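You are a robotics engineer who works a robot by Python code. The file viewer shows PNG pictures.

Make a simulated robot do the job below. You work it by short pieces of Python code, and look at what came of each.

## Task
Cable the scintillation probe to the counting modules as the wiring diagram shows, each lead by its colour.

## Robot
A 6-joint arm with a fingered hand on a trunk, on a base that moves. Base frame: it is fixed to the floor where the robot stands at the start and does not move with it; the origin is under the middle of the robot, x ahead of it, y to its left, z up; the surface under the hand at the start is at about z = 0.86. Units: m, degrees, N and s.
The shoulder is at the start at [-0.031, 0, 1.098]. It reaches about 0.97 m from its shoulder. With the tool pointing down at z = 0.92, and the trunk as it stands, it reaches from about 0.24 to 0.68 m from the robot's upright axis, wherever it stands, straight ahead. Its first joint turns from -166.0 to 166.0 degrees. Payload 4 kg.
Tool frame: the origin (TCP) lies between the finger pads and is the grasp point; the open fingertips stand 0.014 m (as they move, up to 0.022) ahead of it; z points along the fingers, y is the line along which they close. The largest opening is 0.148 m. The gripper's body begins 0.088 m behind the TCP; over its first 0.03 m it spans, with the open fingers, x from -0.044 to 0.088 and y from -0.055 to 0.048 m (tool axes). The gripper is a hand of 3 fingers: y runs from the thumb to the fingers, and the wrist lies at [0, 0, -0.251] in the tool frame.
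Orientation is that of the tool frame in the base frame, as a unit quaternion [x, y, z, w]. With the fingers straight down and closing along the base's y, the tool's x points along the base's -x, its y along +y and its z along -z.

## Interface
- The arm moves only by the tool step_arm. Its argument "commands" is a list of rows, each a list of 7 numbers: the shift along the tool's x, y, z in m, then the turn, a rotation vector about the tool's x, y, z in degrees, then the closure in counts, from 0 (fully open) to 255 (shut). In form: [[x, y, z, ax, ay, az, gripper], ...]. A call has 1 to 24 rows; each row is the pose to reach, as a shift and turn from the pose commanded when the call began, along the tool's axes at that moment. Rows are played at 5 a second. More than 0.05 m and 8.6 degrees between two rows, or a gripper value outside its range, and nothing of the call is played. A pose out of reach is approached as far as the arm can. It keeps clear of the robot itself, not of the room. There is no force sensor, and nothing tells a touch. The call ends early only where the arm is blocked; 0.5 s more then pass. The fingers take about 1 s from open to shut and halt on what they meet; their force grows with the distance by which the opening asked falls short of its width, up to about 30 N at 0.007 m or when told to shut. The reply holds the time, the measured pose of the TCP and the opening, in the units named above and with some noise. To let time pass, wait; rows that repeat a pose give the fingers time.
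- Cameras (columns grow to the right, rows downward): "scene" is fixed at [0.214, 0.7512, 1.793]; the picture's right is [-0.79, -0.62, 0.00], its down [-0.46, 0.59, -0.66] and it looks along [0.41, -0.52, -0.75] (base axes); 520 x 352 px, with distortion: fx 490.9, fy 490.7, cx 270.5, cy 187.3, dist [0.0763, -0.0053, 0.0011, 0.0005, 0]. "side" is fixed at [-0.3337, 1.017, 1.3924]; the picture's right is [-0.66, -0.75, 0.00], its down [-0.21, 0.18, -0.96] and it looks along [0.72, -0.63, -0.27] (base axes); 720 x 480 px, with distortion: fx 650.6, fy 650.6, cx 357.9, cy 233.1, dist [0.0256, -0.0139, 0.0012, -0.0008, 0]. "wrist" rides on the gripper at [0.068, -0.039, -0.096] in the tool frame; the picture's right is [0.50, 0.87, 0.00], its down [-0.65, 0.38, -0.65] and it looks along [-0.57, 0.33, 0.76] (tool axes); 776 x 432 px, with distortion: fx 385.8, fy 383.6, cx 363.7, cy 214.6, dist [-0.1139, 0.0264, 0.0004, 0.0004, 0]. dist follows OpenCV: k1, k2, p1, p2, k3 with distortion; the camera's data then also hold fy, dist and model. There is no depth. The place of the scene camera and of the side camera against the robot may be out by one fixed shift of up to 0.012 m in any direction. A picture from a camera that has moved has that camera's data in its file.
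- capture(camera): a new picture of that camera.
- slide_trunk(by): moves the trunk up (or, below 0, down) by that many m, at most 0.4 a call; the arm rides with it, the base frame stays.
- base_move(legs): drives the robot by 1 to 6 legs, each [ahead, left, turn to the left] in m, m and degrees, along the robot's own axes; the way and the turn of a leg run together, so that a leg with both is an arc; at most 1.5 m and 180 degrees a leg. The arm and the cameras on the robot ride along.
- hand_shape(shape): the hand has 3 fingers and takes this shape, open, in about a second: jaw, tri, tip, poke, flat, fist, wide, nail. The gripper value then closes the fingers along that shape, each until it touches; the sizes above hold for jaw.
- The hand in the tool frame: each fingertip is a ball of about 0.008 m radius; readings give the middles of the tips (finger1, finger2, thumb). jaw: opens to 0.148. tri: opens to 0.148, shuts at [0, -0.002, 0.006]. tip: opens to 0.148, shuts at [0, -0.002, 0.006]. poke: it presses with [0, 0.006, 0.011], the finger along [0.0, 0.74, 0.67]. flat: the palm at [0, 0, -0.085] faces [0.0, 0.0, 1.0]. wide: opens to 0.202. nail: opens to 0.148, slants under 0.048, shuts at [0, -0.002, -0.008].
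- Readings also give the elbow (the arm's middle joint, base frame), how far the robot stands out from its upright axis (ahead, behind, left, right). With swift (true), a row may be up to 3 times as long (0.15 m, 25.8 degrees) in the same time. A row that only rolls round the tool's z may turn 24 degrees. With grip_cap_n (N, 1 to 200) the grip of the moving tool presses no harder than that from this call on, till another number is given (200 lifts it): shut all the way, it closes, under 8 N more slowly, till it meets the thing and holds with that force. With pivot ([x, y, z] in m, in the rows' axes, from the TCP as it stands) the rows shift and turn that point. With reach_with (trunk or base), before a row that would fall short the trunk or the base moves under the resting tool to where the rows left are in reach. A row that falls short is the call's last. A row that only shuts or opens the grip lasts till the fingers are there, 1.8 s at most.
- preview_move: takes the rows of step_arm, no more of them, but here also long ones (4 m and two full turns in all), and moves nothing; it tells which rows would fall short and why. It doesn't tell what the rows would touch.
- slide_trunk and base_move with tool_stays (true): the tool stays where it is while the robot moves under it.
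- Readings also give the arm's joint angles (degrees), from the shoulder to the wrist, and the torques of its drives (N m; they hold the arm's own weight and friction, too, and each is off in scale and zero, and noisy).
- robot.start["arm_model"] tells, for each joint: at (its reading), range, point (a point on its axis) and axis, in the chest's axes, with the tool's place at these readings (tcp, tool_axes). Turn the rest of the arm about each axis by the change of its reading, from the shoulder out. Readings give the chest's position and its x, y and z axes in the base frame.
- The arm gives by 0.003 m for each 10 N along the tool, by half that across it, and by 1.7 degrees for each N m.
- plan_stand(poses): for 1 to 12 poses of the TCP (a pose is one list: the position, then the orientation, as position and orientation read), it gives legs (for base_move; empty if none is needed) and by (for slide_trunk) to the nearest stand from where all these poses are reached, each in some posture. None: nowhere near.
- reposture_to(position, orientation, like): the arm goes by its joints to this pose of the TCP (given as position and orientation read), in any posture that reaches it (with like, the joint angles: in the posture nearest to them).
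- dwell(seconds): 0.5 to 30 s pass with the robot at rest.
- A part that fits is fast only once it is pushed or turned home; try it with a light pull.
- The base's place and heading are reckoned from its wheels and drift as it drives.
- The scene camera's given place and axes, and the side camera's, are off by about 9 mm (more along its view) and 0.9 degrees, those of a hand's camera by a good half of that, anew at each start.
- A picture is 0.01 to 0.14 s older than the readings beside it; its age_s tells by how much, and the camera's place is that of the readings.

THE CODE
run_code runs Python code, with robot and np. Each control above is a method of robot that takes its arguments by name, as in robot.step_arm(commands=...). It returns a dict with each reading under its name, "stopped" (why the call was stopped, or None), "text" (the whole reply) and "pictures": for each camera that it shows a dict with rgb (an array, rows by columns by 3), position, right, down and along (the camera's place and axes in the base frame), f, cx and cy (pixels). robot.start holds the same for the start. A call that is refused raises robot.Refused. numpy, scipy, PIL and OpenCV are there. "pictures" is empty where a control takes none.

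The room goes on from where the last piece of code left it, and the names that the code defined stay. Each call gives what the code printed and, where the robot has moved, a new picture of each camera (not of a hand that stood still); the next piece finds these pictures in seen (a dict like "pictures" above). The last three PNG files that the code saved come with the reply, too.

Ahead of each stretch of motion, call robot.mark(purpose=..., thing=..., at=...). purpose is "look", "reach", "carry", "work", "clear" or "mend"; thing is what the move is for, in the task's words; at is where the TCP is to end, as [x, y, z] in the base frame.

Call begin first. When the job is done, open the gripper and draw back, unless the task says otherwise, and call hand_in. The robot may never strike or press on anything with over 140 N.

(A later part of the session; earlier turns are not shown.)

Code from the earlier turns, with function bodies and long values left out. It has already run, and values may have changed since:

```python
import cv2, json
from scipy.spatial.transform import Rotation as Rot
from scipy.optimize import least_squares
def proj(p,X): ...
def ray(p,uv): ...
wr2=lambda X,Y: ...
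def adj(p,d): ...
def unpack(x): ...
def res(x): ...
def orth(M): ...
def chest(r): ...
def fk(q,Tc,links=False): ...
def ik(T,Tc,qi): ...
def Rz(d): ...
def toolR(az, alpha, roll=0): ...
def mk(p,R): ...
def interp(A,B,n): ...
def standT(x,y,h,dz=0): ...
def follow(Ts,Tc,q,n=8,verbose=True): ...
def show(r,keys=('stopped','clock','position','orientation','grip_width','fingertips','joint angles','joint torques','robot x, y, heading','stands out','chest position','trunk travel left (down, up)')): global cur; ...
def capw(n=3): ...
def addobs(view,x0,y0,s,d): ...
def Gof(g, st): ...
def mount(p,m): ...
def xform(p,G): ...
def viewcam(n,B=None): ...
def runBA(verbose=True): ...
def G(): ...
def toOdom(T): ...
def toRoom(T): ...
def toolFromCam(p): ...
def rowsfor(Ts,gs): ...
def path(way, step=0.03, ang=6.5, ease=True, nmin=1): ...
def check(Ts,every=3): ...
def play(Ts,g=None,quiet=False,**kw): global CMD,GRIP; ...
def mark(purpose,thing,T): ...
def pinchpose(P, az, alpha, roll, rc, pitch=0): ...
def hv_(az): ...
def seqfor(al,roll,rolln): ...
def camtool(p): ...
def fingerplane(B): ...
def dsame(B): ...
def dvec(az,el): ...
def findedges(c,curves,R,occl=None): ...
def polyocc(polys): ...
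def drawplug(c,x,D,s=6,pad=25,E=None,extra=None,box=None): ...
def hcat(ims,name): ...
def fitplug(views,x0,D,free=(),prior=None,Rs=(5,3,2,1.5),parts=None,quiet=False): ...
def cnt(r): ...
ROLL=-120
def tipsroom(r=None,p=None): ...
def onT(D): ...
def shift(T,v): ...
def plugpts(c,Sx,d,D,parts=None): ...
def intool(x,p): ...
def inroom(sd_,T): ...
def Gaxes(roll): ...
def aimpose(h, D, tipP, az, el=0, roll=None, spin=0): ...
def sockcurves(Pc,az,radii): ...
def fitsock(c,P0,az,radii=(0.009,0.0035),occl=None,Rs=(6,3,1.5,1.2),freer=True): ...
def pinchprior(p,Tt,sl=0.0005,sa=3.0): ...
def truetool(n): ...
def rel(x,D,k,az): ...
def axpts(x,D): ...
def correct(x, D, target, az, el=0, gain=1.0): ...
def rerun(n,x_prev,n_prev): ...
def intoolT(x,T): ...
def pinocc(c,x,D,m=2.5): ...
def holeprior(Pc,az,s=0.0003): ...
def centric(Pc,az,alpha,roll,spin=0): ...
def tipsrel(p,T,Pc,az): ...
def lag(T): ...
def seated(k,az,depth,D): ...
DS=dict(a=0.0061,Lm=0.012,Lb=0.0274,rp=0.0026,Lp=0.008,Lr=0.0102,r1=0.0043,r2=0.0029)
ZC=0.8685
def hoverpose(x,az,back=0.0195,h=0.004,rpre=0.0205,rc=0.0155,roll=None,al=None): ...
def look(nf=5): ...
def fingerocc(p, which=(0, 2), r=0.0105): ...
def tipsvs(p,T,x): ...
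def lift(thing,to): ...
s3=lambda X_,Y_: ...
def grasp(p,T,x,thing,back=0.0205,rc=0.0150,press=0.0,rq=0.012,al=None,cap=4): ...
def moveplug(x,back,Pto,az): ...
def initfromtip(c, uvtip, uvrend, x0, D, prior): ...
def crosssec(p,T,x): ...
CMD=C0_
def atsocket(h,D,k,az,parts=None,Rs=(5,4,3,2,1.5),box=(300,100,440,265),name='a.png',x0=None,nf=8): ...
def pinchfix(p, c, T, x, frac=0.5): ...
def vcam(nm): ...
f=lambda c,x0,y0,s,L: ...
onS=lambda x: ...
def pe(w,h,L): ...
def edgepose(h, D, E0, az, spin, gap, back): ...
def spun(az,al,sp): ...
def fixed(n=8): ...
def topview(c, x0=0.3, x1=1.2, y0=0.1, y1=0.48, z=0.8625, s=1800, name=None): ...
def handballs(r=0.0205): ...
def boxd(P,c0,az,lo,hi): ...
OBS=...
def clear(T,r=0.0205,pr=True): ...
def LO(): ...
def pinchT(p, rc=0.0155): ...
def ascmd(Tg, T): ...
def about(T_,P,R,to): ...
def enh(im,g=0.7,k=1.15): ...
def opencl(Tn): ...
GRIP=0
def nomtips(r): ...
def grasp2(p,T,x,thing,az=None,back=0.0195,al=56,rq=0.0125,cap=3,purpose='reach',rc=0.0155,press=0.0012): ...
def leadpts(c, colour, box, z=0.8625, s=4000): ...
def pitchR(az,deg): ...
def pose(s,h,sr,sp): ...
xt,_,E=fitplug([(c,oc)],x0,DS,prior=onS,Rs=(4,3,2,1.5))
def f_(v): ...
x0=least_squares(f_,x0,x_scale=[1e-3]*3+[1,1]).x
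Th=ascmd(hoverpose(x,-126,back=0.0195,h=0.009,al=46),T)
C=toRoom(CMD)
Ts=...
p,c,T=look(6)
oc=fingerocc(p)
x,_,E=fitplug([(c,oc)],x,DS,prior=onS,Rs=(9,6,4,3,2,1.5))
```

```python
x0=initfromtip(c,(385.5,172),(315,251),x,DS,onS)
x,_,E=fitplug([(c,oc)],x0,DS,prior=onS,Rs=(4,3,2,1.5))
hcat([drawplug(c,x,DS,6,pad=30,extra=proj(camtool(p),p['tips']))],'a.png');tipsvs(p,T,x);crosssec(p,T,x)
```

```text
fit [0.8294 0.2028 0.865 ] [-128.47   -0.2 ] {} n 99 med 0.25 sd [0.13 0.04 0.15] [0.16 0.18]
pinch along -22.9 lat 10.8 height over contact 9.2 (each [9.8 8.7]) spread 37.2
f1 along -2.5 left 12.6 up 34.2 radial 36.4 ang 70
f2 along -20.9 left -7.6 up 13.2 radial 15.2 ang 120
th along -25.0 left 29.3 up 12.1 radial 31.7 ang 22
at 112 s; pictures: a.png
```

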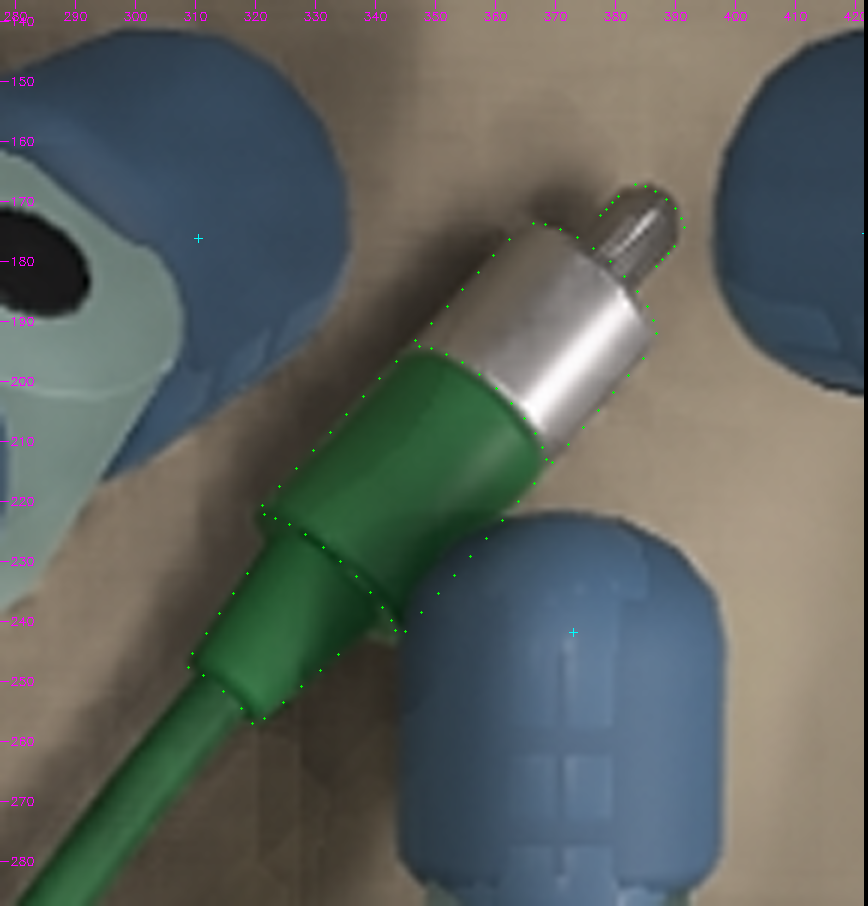

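```python
Th=ascmd(hoverpose(x,-127,back=0.0195,h=0.0025,rpre=0.0265,al=46),T);C=toRoom(CMD);clear(Th,0.0265);print((Th-C)[:3,3]*1000)
Ts=[shift(C,[0,0,0.005]),shift(interp(C,Th,10)[5],[0,0,0.0065]),shift(Th,[0,0,0.004]),Th]
mark('reach','green lead plug',Th)
r=play([toOdom(t) for t in Ts],[GRIP,cnt(0.0265),cnt(0.0265),cnt(0.0265)])
p,c,T=look(3);p,c,T=look(6);oc=fingerocc(p)
def greeninit(c,x0,D,oc,prior,col='green',rng=0.014):
    # coarse search over the table for the pose whose coloured body covers the coloured pixels best
    im=c['rgb'].astype(float);R_,G_,B_=im[...,0],im[...,1],im[...,2]
    m={'blue':(B_>1.9*R_)&(B_>1.45*G_),'red':(R_>1.7*G_),'green':(G_>1.35*R_)&(G_>1.2*B_),'yellow':(R_>1.9*B_)&(G_>1.6*B_)}[col].astype(np.float32)
    m=cv2.GaussianBlur(m,(0,0),1.2);best=[]
    for da in (-12,-6,0,6,12):
        d=dvec(x0[3]+da,x0[4]);l=np.array([-d[1],d[0],0]);v=x0[:3]-c['position'];v-=d*(v@d);v/=np.linalg.norm(v);w=np.cross(d,v)
        ins=np.array([-s*d+t*w for s in np.linspace(D['Lm']+0.003,D['Lb']-0.001,5) for t in np.linspace(-0.8,0.8,5)*D['a']]+[-s*d for s in (0.031,0.035)])
        outs=np.array([-s*d+t*w for s in np.linspace(D['Lm']+0.003,D['Lb']+0.008,6) for t in (-1.35*D['a'],1.35*D['a'])]+[-s*d+t*w for s in (0.002,0.006) for t in (-0.003,0,0.003)])
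        for a in np.arange(-rng,rng+1e-6,0.001):
            for b in np.arange(-rng,rng+1e-6,0.001):
                P=x0[:3]+a*d+b*l;uv=np.round(proj(c,np.vstack([P+ins,P+outs]))).astype(int);uv[:,0]=uv[:,0].clip(0,m.shape[1]-1);uv[:,1]=uv[:,1].clip(0,m.shape[0]-1)
                s=m[uv[:,1],uv[:,0]];best.append((s[:len(ins)].sum()-s[len(ins):].sum()-20*np.hypot(a,b),*P,x0[3]+da,x0[4]))
    b=max(best);print('init score',round(b[0],1));return np.array(b[1:])
x,_,E=fitplug([(c,oc)],greeninit(c,x,DS,oc,onS),DS,prior=onS,Rs=(6,4,3,2,1.5))
hcat([drawplug(c,x,DS,6,pad=50,extra=proj(camtool(p),p['tips']))],'a.png');tipsvs(p,T,x);print(T[:3,3]-toRoom(CMD)[:3,3])
```

```text
{'probe': (27.3, 21.6), 'table': (2.6, 53.2)}
[-10.7621   5.0737  -3.5033]
stopped None
clock 113.7
grip_width 0.0357
fingertips [[0.0235, 0.0131, 0.0068], [-0.0236, 0.0127, 0.0067], [0.0005, -0.0262, 0.0062]]
joint angles [-15.3, 17.1, 0.0, 82.9, -55.0, 46.5, 141.6]
joint torques [-2.52, -21.64, 1.09, -6.68, -0.42, -0.04, -0.02]
chest position [0.8355, 0.8988, 0.8682]
TCP room [0.84   0.2171 0.8856] err mm(room axes) [ 0.191  -0.6442  1.2914] deg [ 0.022   0.1127 -0.0252]
init score 26.9
fit [0.8293 0.2038 0.8654] [-126.94    0.13] {} n 101 med 0.29 sd [0.11 0.04 0.14] [0.15 0.17]
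pinch along -22.7 lat 1.3 height over contact 2.0 (each [1.3 2.8]) spread 45.8
[ 0.0013 -0.0002  0.0003]
at 114 s; pictures: scene, wrist, side, a.png
```

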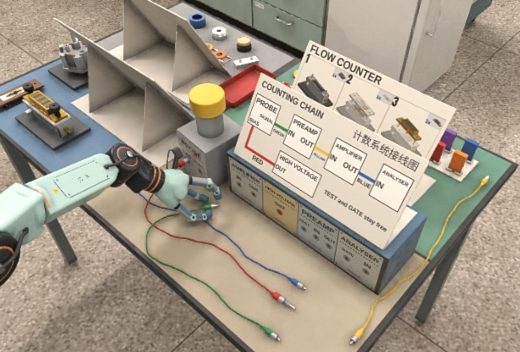

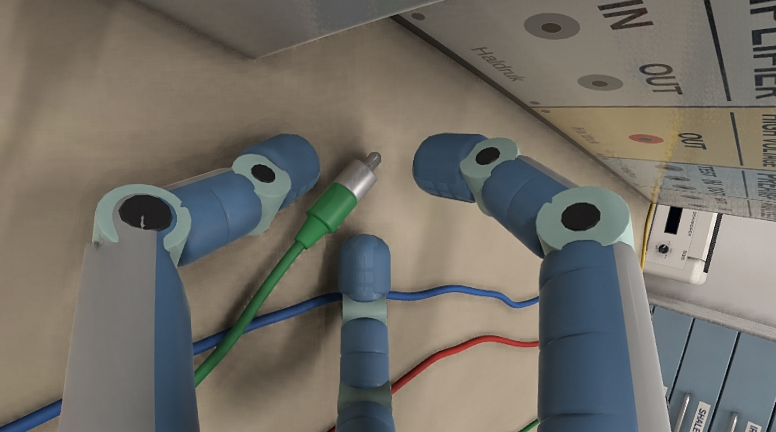

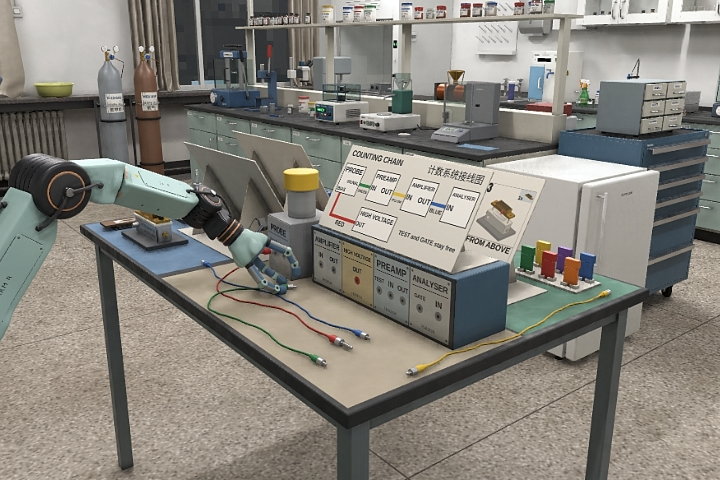

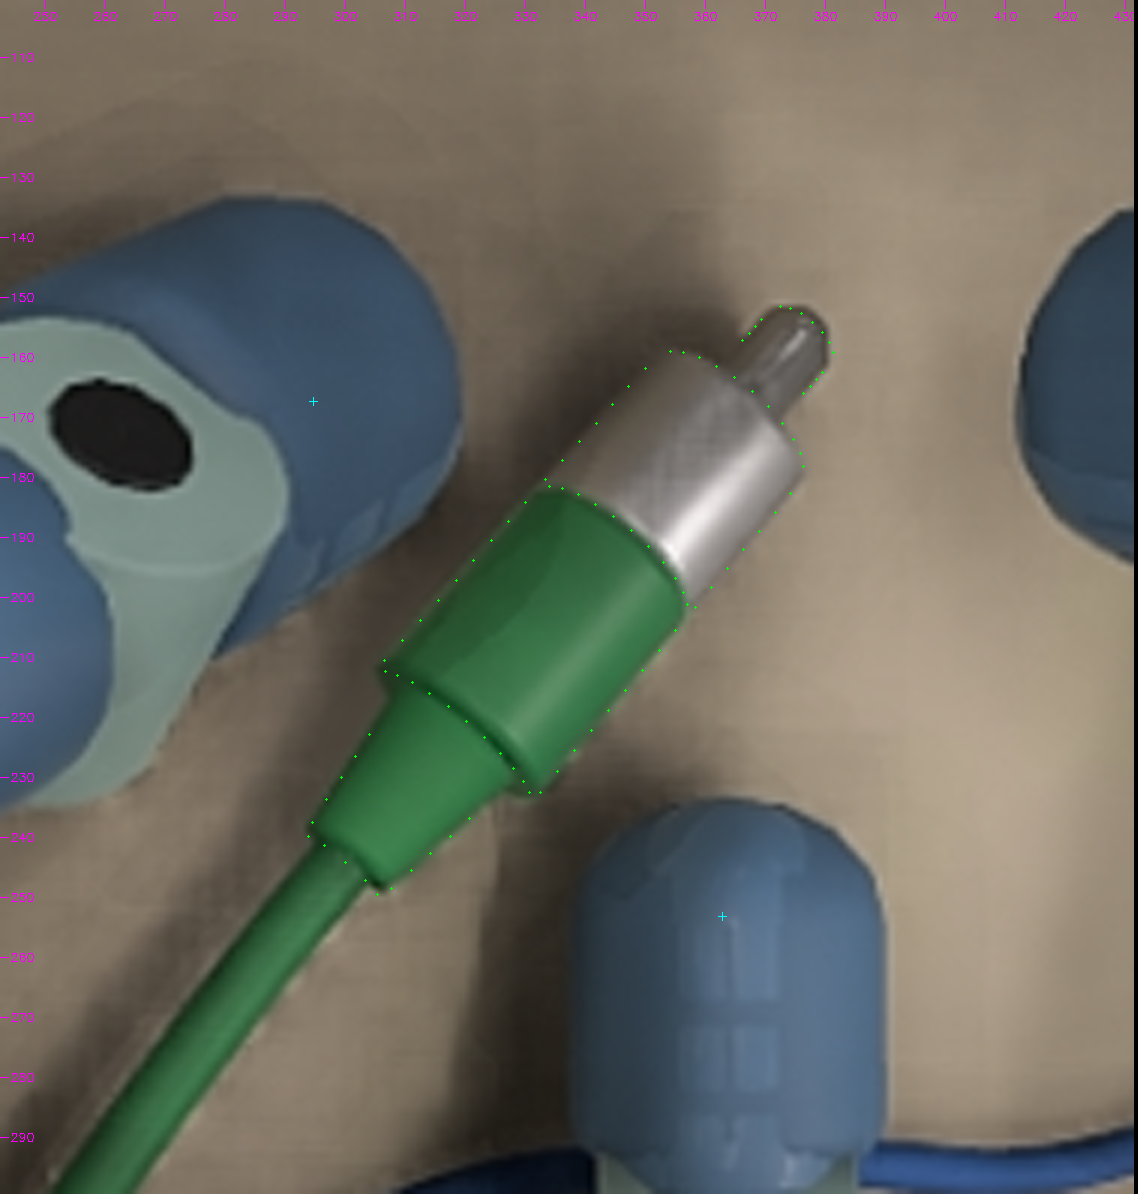

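```python
def grasp3(p,T,x,thing,az=None,back=0.0195,al=46,rq=0.013,cap=1.5,purpose='reach',rc=0.0155,press=0.0012):
    az=x[3] if az is None else az;R=toolR(az,al,ROLL);tgt=x[:3]-back*dvec(x[3],0);tgt[2]=ZC-press
    Tg=ascmd(mk(tgt-R@pinchT(p,rc),R),T);C=toRoom(CMD);print('move',(Tg[:3,3]-C[:3,3])*1000)
    h=C[2,3]-Tg[2,3];k=0.5*np.sin(np.radians(al))
    Ts=[shift(Tg,[0,0,z]) for z in (h*0.8,max(h*0.5,0.003),0.0012,0,0,0)]
    mark(purpose,thing,Tg);play([toOdom(t) for t in Ts],[cnt(0.0195)]*4+[cnt(rq)]*2,grip_cap_n=cap)
def state(x0,D=DS,prior=None,name='a.png',Rs=(5,4,3,2,1.5),parts=None):
    p,c,T=look(3);p,c,T=look(6);oc=fingerocc(p)
    x,_,E=fitplug([(c,oc)],x0(T) if callable(x0) else x0,D,prior=prior or pinchprior(p,T,sl=0.0007,sa=5)[0],Rs=Rs,parts=parts)
    hcat([drawplug(c,x,D,6,pad=50,extra=proj(camtool(p),p['tips']))],name);tipsvs(p,T,x);crosssec(p,T,x);print('T-CMD',(T[:3,3]-toRoom(CMD)[:3,3])*1000)
    return p,c,T,x
grasp3(p,T,x,'green lead plug')
p,c,T,x=state(x,prior=onS)
```

```text
move [-0.635   1.1857 -7.1684]
stopped None
clock 115.2
grip_width 0.0122
fingertips [[0.0118, 0.0073, 0.0062], [-0.0133, 0.0079, 0.0063], [0.0004, -0.0142, 0.0051]]
joint angles [-15.2, 17.2, 0.0, 83.8, -55.8, 45.8, 142.8]
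joint torques [-1.27, -19.1, 0.97, -5.29, -0.18, 0.33, -0.09]
chest position [0.8356, 0.899, 0.8682]
TCP room [0.8392 0.2178 0.8798] err mm(room axes) [ 0.0856 -1.0671  2.6598] deg [0.0868 0.4996 0.2002]
fit [0.8269 0.2026 0.8653] [-124.19   -0.01] {} n 66 med 0.2 sd [0.13 0.04 0.15] [0.17 0.18]
pinch along -21.4 lat 0.7 height over contact 0.9 (each [0.2 1.7]) spread 26.0
f1 along -6.6 left 0.1 up 18.9 radial 18.9 ang 90
f2 along -21.9 left -12.2 up 3.3 radial 12.7 ang 165
th along -21.0 left 13.7 up 4.8 radial 14.5 ang 19
T-CMD [0.26   0.1122 1.3864]
at 115 s; pictures: scene, wrist, side, a.png
```

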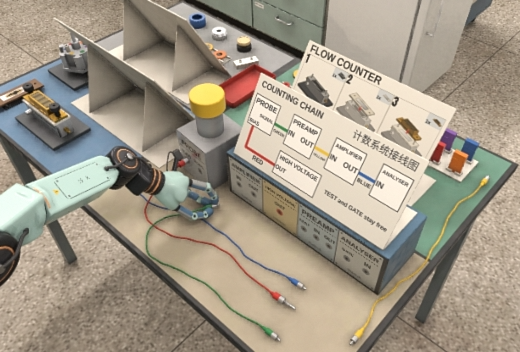

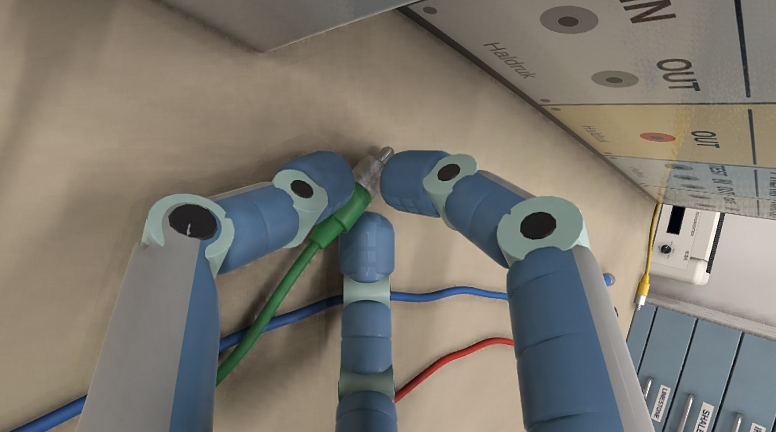

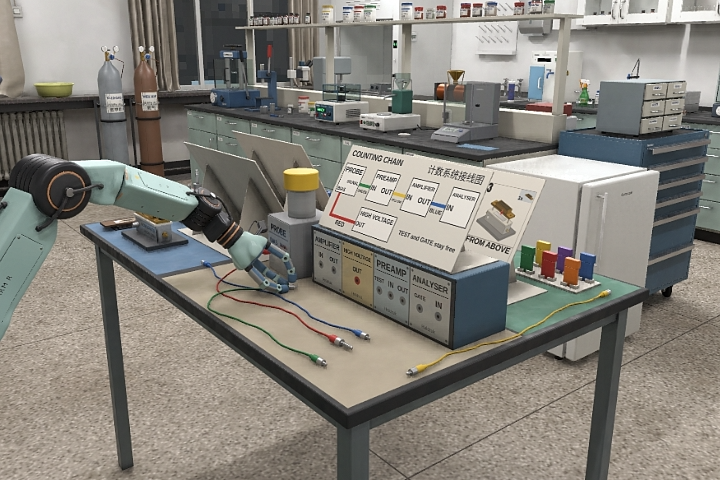

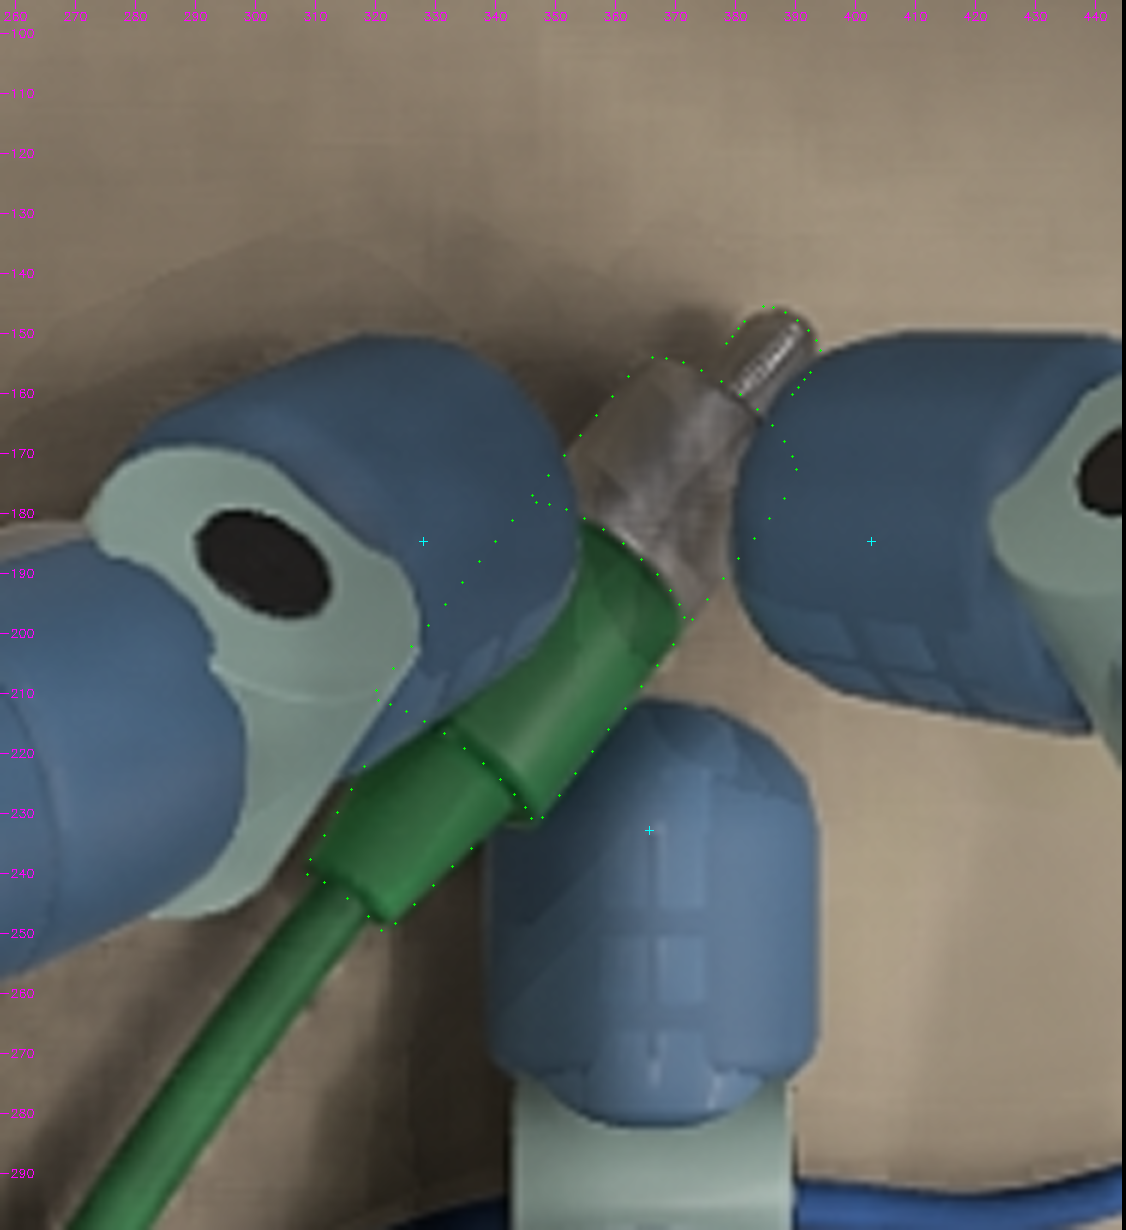

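```python
C=toRoom(CMD);Tg=shift(C,[0,0,-0.0025]);mark('reach','green lead plug',Tg)
pprev,cprev=p,c
r=play([toOdom(Tg)]*3)
p,c,T,x=state(x,prior=onS)
```

```text
stopped None
clock 115.9
grip_width 0.0131
fingertips [[0.0106, 0.0074, 0.0054], [-0.0133, 0.0079, 0.0063], [0.0, -0.0124, 0.0049]]
joint angles [-15.3, 17.3, 0.0, 83.9, -56.2, 45.7, 143.3]
joint torques [-1.36, -16.67, 1.09, -2.88, 0.51, 0.65, -0.09]
chest position [0.8356, 0.8991, 0.8682]
TCP room [0.84   0.2161 0.8773] err mm(room axes) [ 0.8777 -2.8286  2.6598] deg [0.1883 0.7603 0.2127]
fit [0.8255 0.203  0.8656] [-125.46    0.05] {} n 42 med 0.23 sd [0.14 0.05 0.16] [0.22 0.18]
pinch along -21.8 lat 2.7 height over contact -0.9 (each [-2.   0.1]) spread 24.3
f1 along -8.3 left 2.5 up 16.4 radial 16.6 ang 81
f2 along -22.0 left -9.4 up 1.0 radial 9.5 ang 174
th along -21.5 left 14.8 up 3.0 radial 15.1 ang 12
T-CMD [ 1.8674 -1.0372  1.794 ]
at 116 s; pictures: scene, wrist, side, a.png
```

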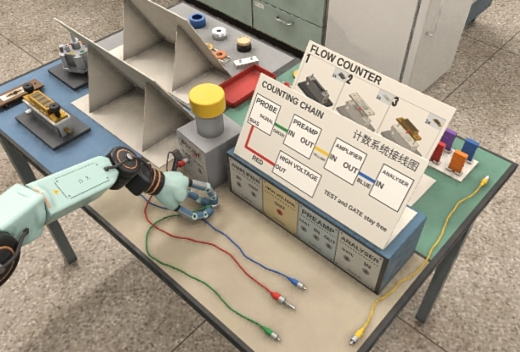

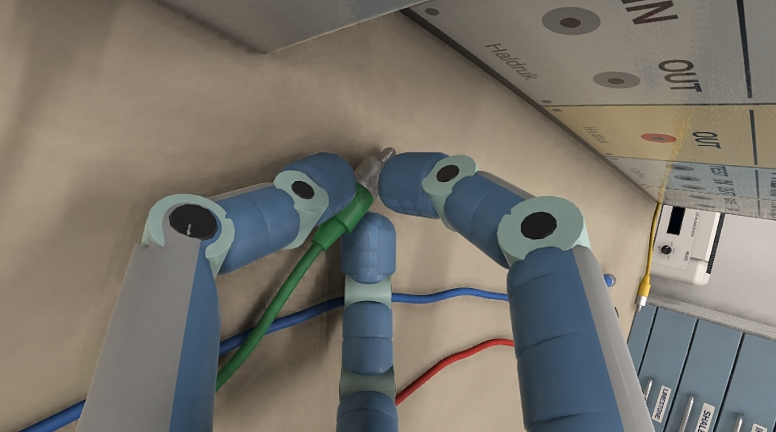

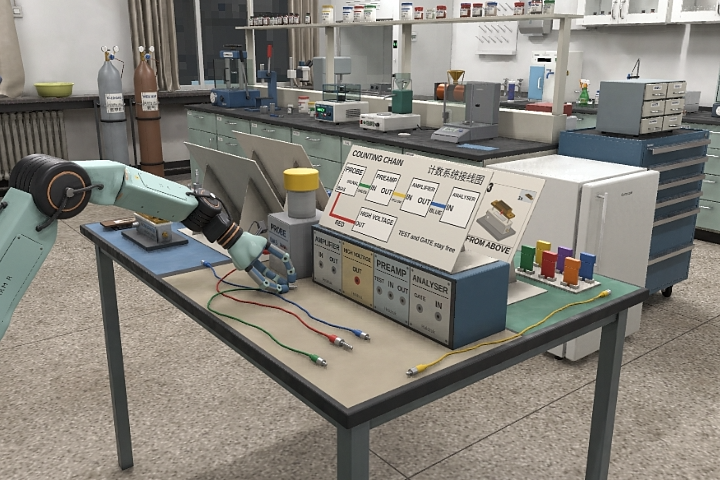

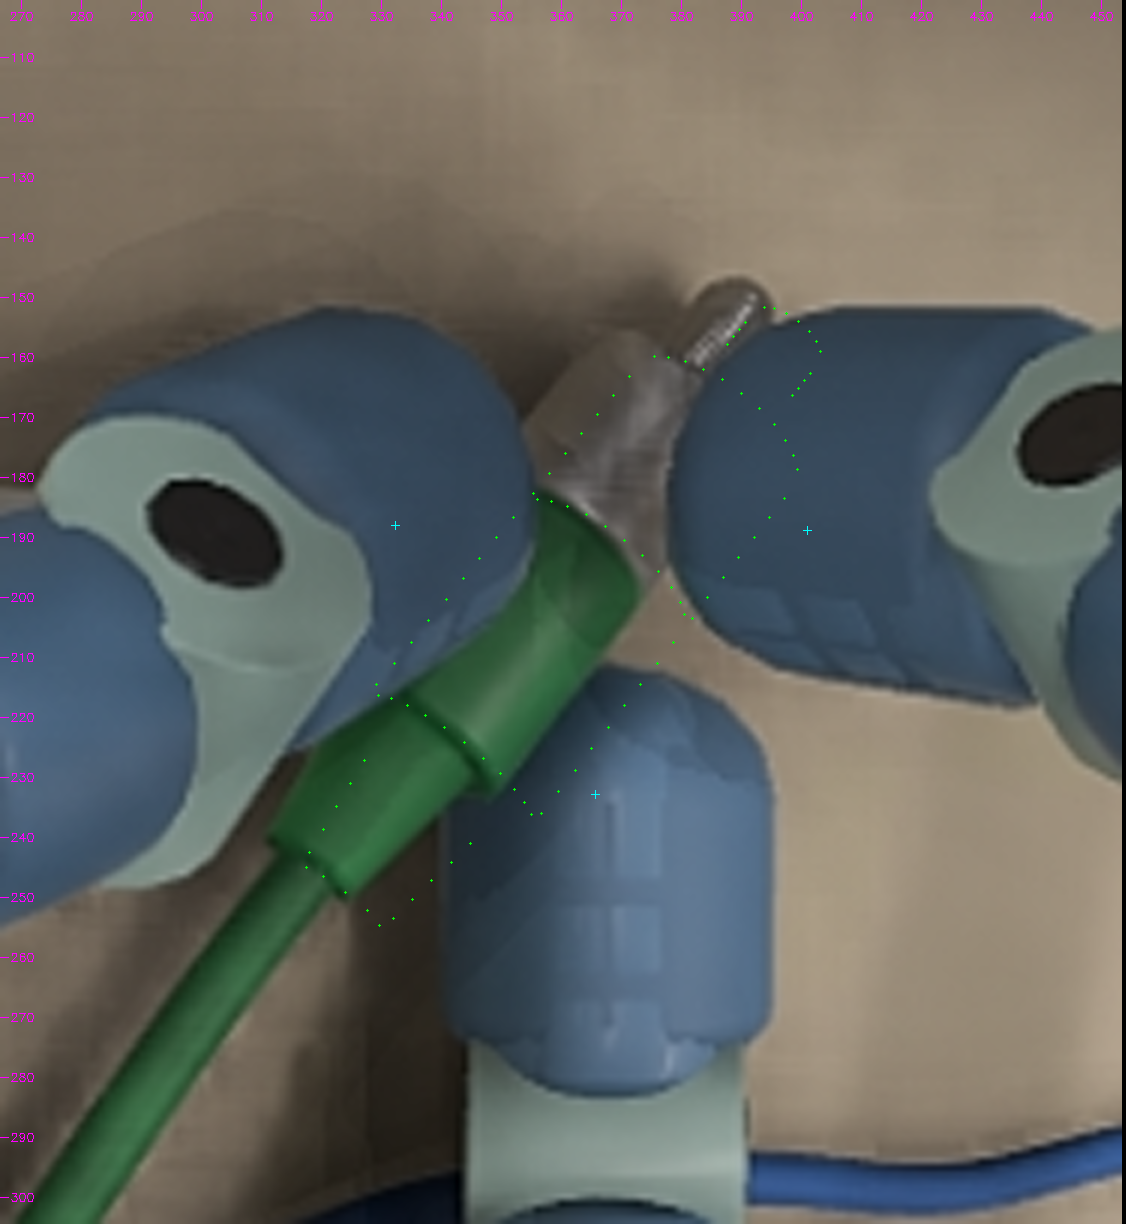

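```python
Tp=toRoom(toolFromCam(pprev));Pm=Tp[:3,:3]@np.array(pprev['tips'])[LO()].mean(0)+Tp[:3,3];dz=ZC+0.0004-Pm[2]
cc=dict(cprev);cc['position']=cprev['position']+[0,0,dz];Pm[2]+=dz
Lb=leadpts(cc,'blue',(0.80,0.89,0.24,0.28));print(np.round(Lb[::2]*1000,1).tolist(),Pm)
sel=(Lb[:,0]>0.838)&(Lb[:,0]<0.87);k_,b_=np.polyfit(Lb[sel,0],Lb[sel,1],1);print(np.degrees(np.arctan(k_)))
Pb=np.array([0.855,k_*0.855+b_-0.0003,Pm[2]]);print(Pb)
C=shift(toRoom(CMD),[0,0,0.0037])     # the commanded pose at which the tips just touch the table
Pc_=C[:3,:3]@np.array(pprev['tips'])[LO()].mean(0)+C[:3,3];dxy=Pb-Pm
def pose(s,h): return about(C,Pc_,Rz(-5*s),Pc_+dxy*s+[0,0,h])
Ts=[pose(0,0),pose(0,0.003),pose(0.06,0.0062),pose(0.28,0.007),pose(0.6,0.007),pose(0.88,0.007),pose(1,0.0062),pose(1,0.0048)]
mark('carry','green lead plug',Ts[-1])
x_,_,E=fitplug([(cprev,fingerocc(pprev))],np.array([0.8269,0.2026,0.8653,-124.19,0]),DS,prior=pinchprior(pprev,Tp,sl=0.0003,sa=5)[0],Rs=(3,2,1.5));crosssec(pprev,Tp,x_);h0=intoolT(x_,Tp)
r=play([toOdom(t) for t in Ts])
p,c,T,x=state(lambda T:inroom(h0,T),Rs=(7,5,4,3,2,1.5))
```

```text
[[800.0, 255.5, 3.2], [832.0, 255.0, 3.2], [836.0, 255.9, 3.5], [840.0, 257.0, 3.8], [844.0, 258.4, 4.0], [848.0, 259.6, 4.0], [852.0, 260.6, 4.0], [856.0, 261.5, 3.8], [870.0, 265.6, 4.0], [874.0, 267.4, 4.5]] [0.8395 0.22   0.8689]
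15.475583302901198
[0.855  0.2611 0.8689]
fit [0.8271 0.2029 0.8654] [-125.95   -2.32] {} n 67 med 0.12 sd [0.18 0.05 0.2 ] [0.24 0.32]
f1 along -7.0 left -0.2 up 18.6 radial 18.6 ang 90
f2 along -21.3 left -12.9 up 2.4 radial 13.2 ang 170
th along -21.3 left 13.0 up 3.9 radial 13.6 ang 17
stopped None
clock 117.8
grip_width 0.0105
fingertips [[0.0106, 0.0078, 0.0062], [-0.0108, 0.0056, 0.0065], [-0.0001, -0.0126, 0.0064]]
joint angles [-19.5, 13.8, 0.0, 89.1, -58.4, 52.2, 151.3]
joint torques [-2.56, -19.75, 1.08, -6.3, -0.27, 0.05, -0.12]
chest position [0.8354, 0.8988, 0.8682]
TCP room [0.8545 0.2573 0.8829] err mm(room axes) [ 0.002  -2.7443 -0.2402] deg [0.0285 0.1825 0.148 ]
fit [0.8412 0.2454 0.8672] [-132.56   -5.96] {} n 31 med 0.14 sd [0.39 0.14 0.4 ] [0.63 0.89]
pinch along -19.9 lat 0.6 height over contact 5.5 (each [5.4 5.6]) spread 21.1
f1 along -8.6 left -1.0 up 20.2 radial 20.2 ang 93
f2 along -20.4 left -9.9 up 4.5 radial 10.9 ang 155
th along -20.6 left 11.2 up 4.7 radial 12.1 ang 23
T-CMD [ 0.44   -0.0726 -0.0465]
at 118 s; pictures: scene, wrist, side, a.png
```

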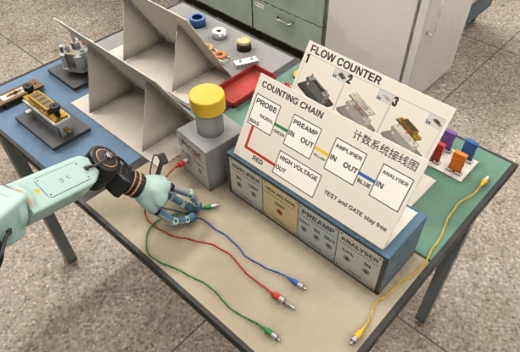

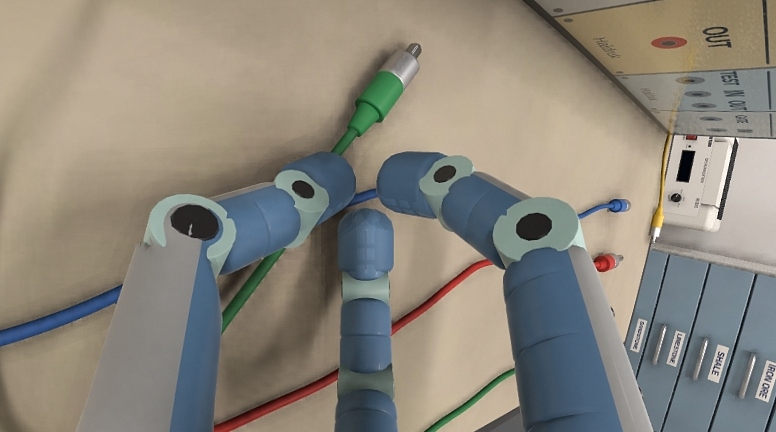

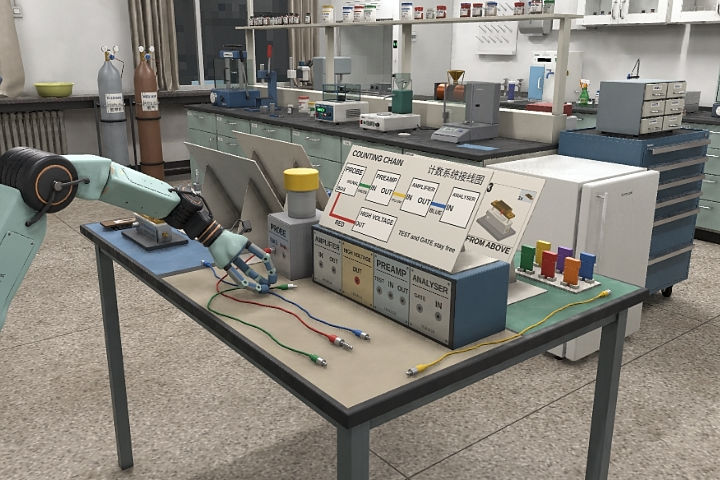

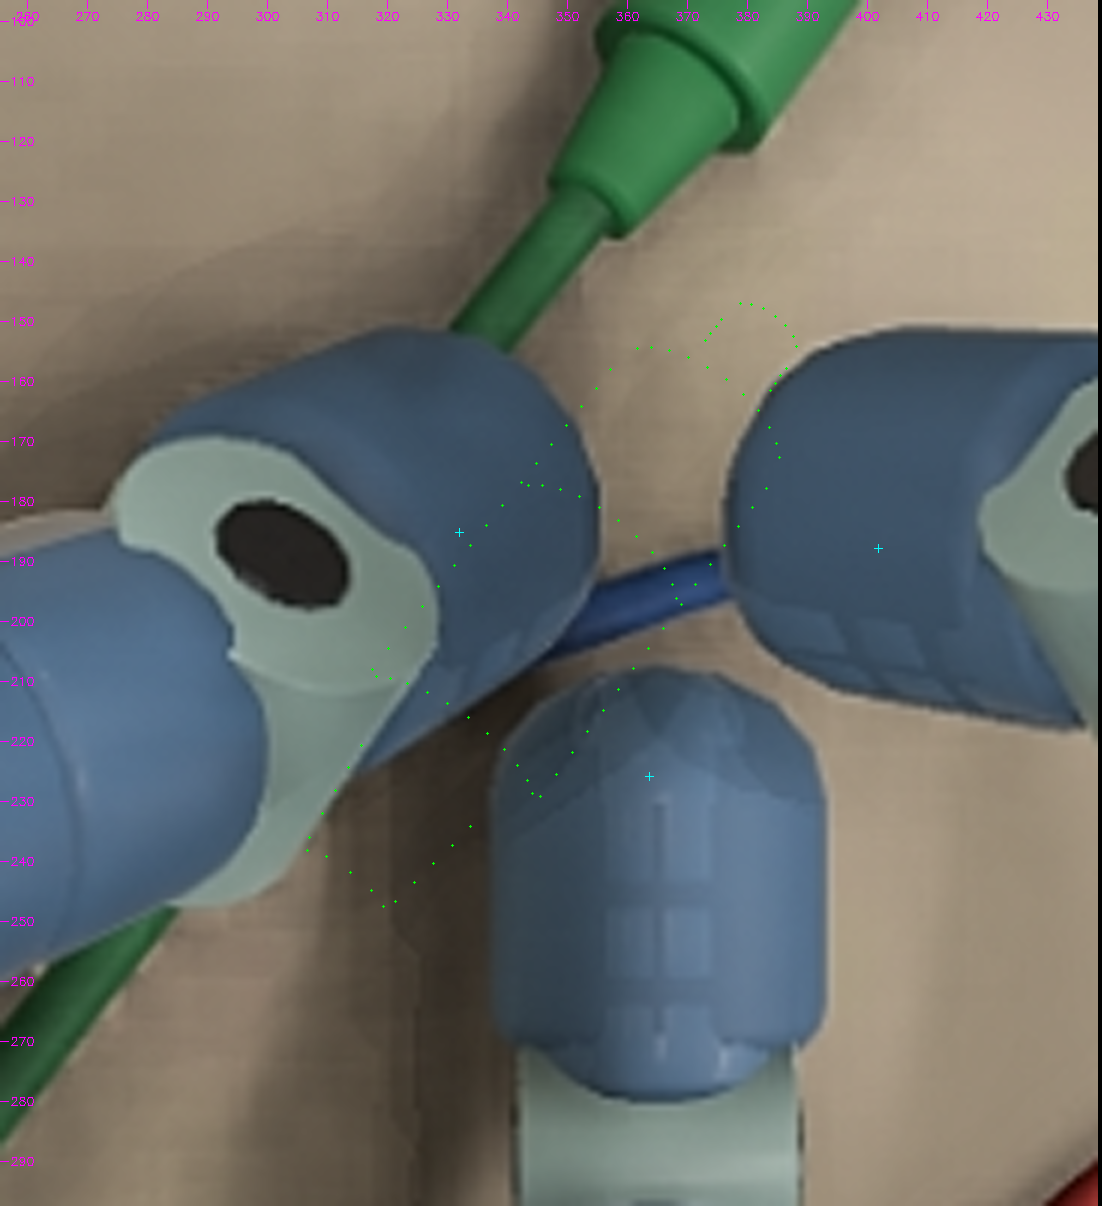

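```python
x0=initfromtip(c,(413,49),(353,130),xt,DS,onS)
xt,_,E=fitplug([(c,oc)],x0,DS,prior=onS,Rs=(4,3,2,1.5))
ct=camtool(p)
def inplane(uv,a,off):
    e=hv_(a);t=np.array([-e[1],e[0],0]);t*=np.sign(t@ct['position']);d=ray(ct,uv);s=(off-t@ct['position'])/(t@d);P=ct['position']+s*d;return np.round([P@e*1e3,P[2]*1e3],1)
for off in (0.0095,0.011):
    print('off',off)
    print('nail thumb DIP',inplane((221,161),270,off),'PIP',inplane((93,208),270,off+.001),' f1 DIP',inplane((496,166),30,off),'PIP',inplane((625,212),30,off+.001))
    print('jaw 26.5 thumb DIP',inplane((262.5,173),270,off),'PIP',inplane((146,212),270,off+.001),' f1 DIP',inplane((487,155),30,off),'PIP',inplane((581,216),30,off+.001))
    print('jaw 13 thumb DIP',inplane((302,189),270,off),'PIP',inplane((194,220),270,off+.001),' f1 DIP',inplane((444,174),30,off),'PIP',inplane((534,226),30,off+.001))
    print('open thumb DIP',inplane((108,110),270,off),'PIP',inplane((66,209),270,off+.001),' f1 DIP',inplane((637,108),30,off),'PIP',inplane((671,213),30,off+.001))
print(robot.preview_move(commands=rowsfor([toOdom(shift(toRoom(CMD),[0,0,0.03]))],[GRIP]))['text'])
print({k:v for k,v in cur.items() if k not in('pictures','text')})
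```

```text
fit [0.8288 0.2032 0.8657] [-125.37    0.1 ] {} n 99 med 0.12 sd [0.15 0.07 0.16] [0.13 0.16]
off 0.0095
nail thumb DIP [ 46.3 -17.2] PIP [ 62.5 -45.6]  f1 DIP [ 42.5 -16.6] PIP [ 59.8 -45.2]
jaw 26.5 thumb DIP [ 36. -15.] PIP [ 54.4 -42. ]  f1 DIP [ 41.6 -10.9] PIP [ 52.8 -42.4]
jaw 13 thumb DIP [ 25.  -14.6] PIP [ 45.8 -39.5]  f1 DIP [ 29.5 -11. ] PIP [ 44.2 -40.5]
open thumb DIP [ 74.2 -16.3] PIP [ 66.  -47.9]  f1 DIP [ 76.5 -17.4] PIP [ 65.8 -49. ]
off 0.011
nail thumb DIP [ 46.2 -19.1] PIP [ 62.  -46.8]  f1 DIP [ 42.4 -18.5] PIP [ 59.3 -46.4]
jaw 26.5 thumb DIP [ 36.1 -17. ] PIP [ 54.1 -43.3]  f1 DIP [ 41.6 -12.9] PIP [ 52.5 -43.7]
jaw 13 thumb DIP [ 25.4 -16.6] PIP [ 45.7 -40.9]  f1 DIP [ 29.8 -13. ] PIP [ 44.1 -41.8]
open thumb DIP [ 73.4 -18.2] PIP [ 65.4 -49.1]  f1 DIP [ 75.7 -19.3] PIP [ 65.2 -50.1]
every row is in reach
fingertips at the last pose, as now bent (base frame): [[0.809, 0.216, 0.918], [0.811, 0.233, 0.904], [0.827, 0.217, 0.904]]
{'stopped': None, 'clock': 117.8, 'position': [0.8192, 0.2232, 0.8829], 'orientation': [-0.56, 0.731, -0.051, -0.387], 'grip_width': 0.0105, 'shape': 'jaw', 'fingertips': [[0.0106, 0.0078, 0.0062], [-0.0108, 0.0056, 0.0065], [-0.0001, -0.0126, 0.0064]], 'joint angles': [-19.5, 13.8, 0.0, 89.1, -58.4, 52.2, 151.3], 'joint torques': [-2.56, -19.75, 1.08, -6.3, -0.27, 0.05, -0.12], 'elbow': [0.8551, 0.6642, 1.1726], "joints allow a turn about the tool's z of": [20.0, -320.0], 'trunk travel left (down, up)': [-0.013, 0.304], 'robot x, y, heading': [0.8329, 0.857, -94.6], 'stands out': [0.657, 0.309, 0.354, 0.26], 'chest position': [0.8354, 0.8988, 0.8682], 'chest axes': [[-0.08, -0.9667, -0.2432], [0.9966, -0.0825, 0.0], [-0.0201, -0.2424, 0.97]]}
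at 118 s; pictures: scene, wrist, side
```

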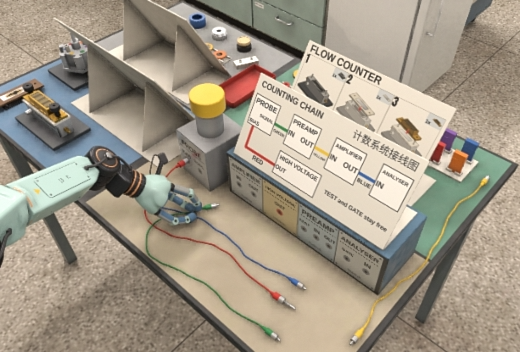

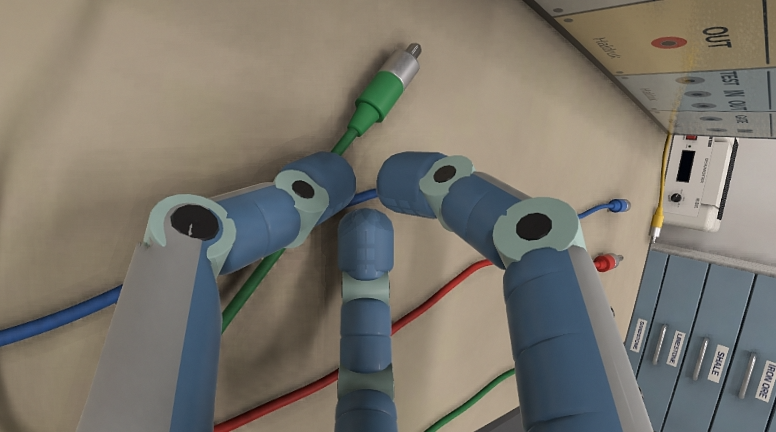

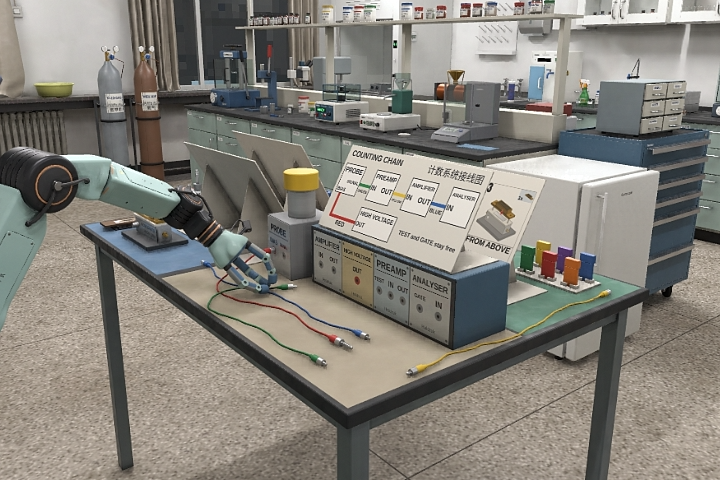

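```python
SHAPE='jaw'
def handballs(r=0.0205):
    B=[]
    for a in (30,150,270):
        e=hv_(a)
        if SHAPE=='nail' and r<0.032: t=e*r+[0,0,-0.008];dip=e*(r+0.0192)+[0,0,-0.0168];pip=e*(0.0598+0.6*(r-0.0233))+[0,0,-0.0453]
        else: t=e*r+[0,0,0.006];dip=e*np.interp(r,[0.013,0.027,0.082],[0.028,0.040,0.0765])+[0,0,-0.012];pip=e*np.interp(r,[0.013,0.027,0.082],[0.045,0.054,0.066])+[0,0,-0.041]
        base=e*0.036+[0,0,-0.088]
        for A_,B_,ra,rb in ((t,dip,.0085,.010),(dip,pip,.010,.011),(pip,base,.011,.012)):
            for s in np.linspace(0,1,5): B.append(np.r_[A_+(B_-A_)*s,ra+(rb-ra)*s])
    nf=len(B)
    for z in (-0.092,-0.11,-0.132):
        for a in range(0,360,20): B.append(np.r_[hv_(a)*0.044+[0,0,z],0.004])
    for z in (-0.16,-0.2,-0.25): B.append([0,0,z,0.05])
    B.append([0.068,-0.039,-0.1,0.022]);B.append([0.05,-0.029,-0.125,0.02])
    return np.array(B),nf
OBS['card']=((0.384,0.167),-3.5,(0.02,-0.15,0.997),(0.44,-0.005,1.05));OBS['tube']=((0.877,0.175),-8.9,(0.022,-0.096,0.9975),(0.096,-0.022,1.10))
def nailpose(x,h,r,back=0.015,side=-1,yaw=0,roll=0):
    # upright, one finger square to the plug on its right (side=-1) or left (+1); h: height of the tips' middles
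    d=dvec(x[3],0);l=np.array([-d[1],d[0],0]);P=x[:3]-back*d-side*0.25*r*l;P[2]=h-0.008
    return mk(P,toolR(x[3]-30*side+yaw,0,roll))
SHAPE='nail'
for r_,yaw in ((0.025,0),(0.023,0),(0.023,5)):
    Tg=nailpose(xt,ZC,r_,yaw=yaw);print(Tg[:3,3]);clear(Tg,r_)
Tg=nailpose(xt,ZC,0.023)
Tn=mk([0.822,0.268,0.905],toolR(-98,12,0))
q=np.array(cur['joint angles'],float);Tc=chest(cur)
E1=np.array([0.98,0.416,0.866])
def fl(al,sp): return mk(E1,Rot.from_rotvec(hv_(-3.4)*np.radians(sp)).as_matrix()@toolR(-3.4,al,0))
edge0=mk(E1,toolR(26.6,0,0))
print(opencl(Tn))
q=follow([(n_,toOdom(t)) for n_,t in (('up',Tn),('pick',Tg),('mid',mk([0.88,0.33,0.885],toolR(-40,0,0))),('edge',edge0),('flip',fl(56,-35)),
   ('own',mk([0.93,0.33,0.93],toolR(-70,38,0))),('sig',mk([0.915,0.215,0.916],toolR(-99,80,0))))],Tc,q)
```

```text
[0.8426 0.2118 0.8605]
{'probe': (24.9, 2.5), 'rack': (1.0, 14.0), 'table': (0.0, 78.5)}
[0.8422 0.2121 0.8605]
{'probe': (25.5, 3.0), 'rack': (2.4, 14.3), 'table': (0.0, 78.5)}
[0.8422 0.2121 0.8605]
{'probe': (20.3, 4.7), 'rack': (2.5, 8.4), 'table': (0.0, 78.5)}
{'probe': 55, 'rack': 34, 'card': 59, 'table': 16, 'redfar': 98, 'tube': 90}
up       [ -1.  19.  64.  -2.  71. 188.] 0.0 min|j5| 56.0 LIM
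pick     [ -3.  50.  12.  -1. 103. 186.] 9.0 min|j5| 74.0 LIM
mid      [ -7.  72. -45.  -3. 139. 133.] 0.0 min|j5| 108.0 LIM
edge     [-22.  81. -64. -10. 150.  74.] 0.0 min|j5| 141.0 LIM
flip     [  7. 105. -98.  66. 108. 119.] 0.0 min|j5| 108.0 LIM
own      [ -9.  82. -79.   8. 126. 173.] 0.0 min|j5| 109.0 LIM
sig      [-18. 106. -87. -27.  69. 190.] 0.0 min|j5| 69.0 LIM
at 118 s; pictures: none, as the robot has not moved
```

```python
AL=34
Tn=mk([0.838,0.243,0.908],toolR(-125,AL,ROLL));print(opencl(Tn))
C=toRoom(CMD);Ts=[toOdom(t) for t in (shift(interp(C,Tn,4)[0],[0,0.002,0.006]),shift(interp(C,Tn,10)[6],[0,0.002,0.004]),Tn)]
mark('mend','green lead plug',Tn)
r=play(Ts,[GRIP,cnt(0.025),cnt(0.04)],quiet=True,grip_cap_n=10)
r=robot.hand_shape(shape='nail');show(r,keys=('stopped','clock','grip_width','fingertips'));GRIP=0;SHAPE='nail'
def pinchposeN(P,az,al,r):
    R=toolR(az,al,0);return mk(np.array(P)-R@np.array([0,0.5*r,-0.008]),R@Rz(ROLL))
p,c,T=look(6)
xt,_,E=fitplug([(c,None)],greeninit(c,xt,DS,None,onS,rng=0.008),DS,prior=onS,Rs=(6,4,3,2,1.5))
hcat([drawplug(c,xt,DS,5,pad=30)],'a.png')
Pp=xt[:3]-0.0235*dvec(xt[3],0);Th=pinchposeN(np.r_[Pp[:2],ZC+0.007],xt[3],AL,0.023);print(Th[:3,3]);clear(Th,0.023);check(path([Th]))
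```

```text
{'probe': 43, 'rack': 31, 'card': 51, 'table': 8, 'redfar': 36, 'tube': 89}
TCP room [0.8376 0.2418 0.9076] err mm(room axes) [-0.3978 -1.2161 -0.4   ] deg [0.0281 0.0439 0.2774]
stopped None
clock 119.8
grip_width 0.1405
fingertips [[0.0694, 0.0411, 0.0054], [-0.0703, 0.0405, 0.0063], [-0.0003, -0.0811, 0.0058]]
init score 26.5
fit [0.8279 0.2035 0.8652] [-126.09    0.04] {} n 100 med 0.15 sd [0.09 0.04 0.16] [0.12 0.18]
[0.8335 0.2111 0.8753]
{'probe': (26.4, -3.3), 'table': (7.0, 63.3), 'tube': (83.5, 22.2)}
0 [0.8357 0.2271 0.8916] [-12.  17.  75. -33.  52. 120.] 0.0 
1 [0.8335 0.2111 0.8753] [-11.  21.  73. -33.  52. 120.] 0.0
at 120 s; pictures: scene, wrist, side, a.png
```

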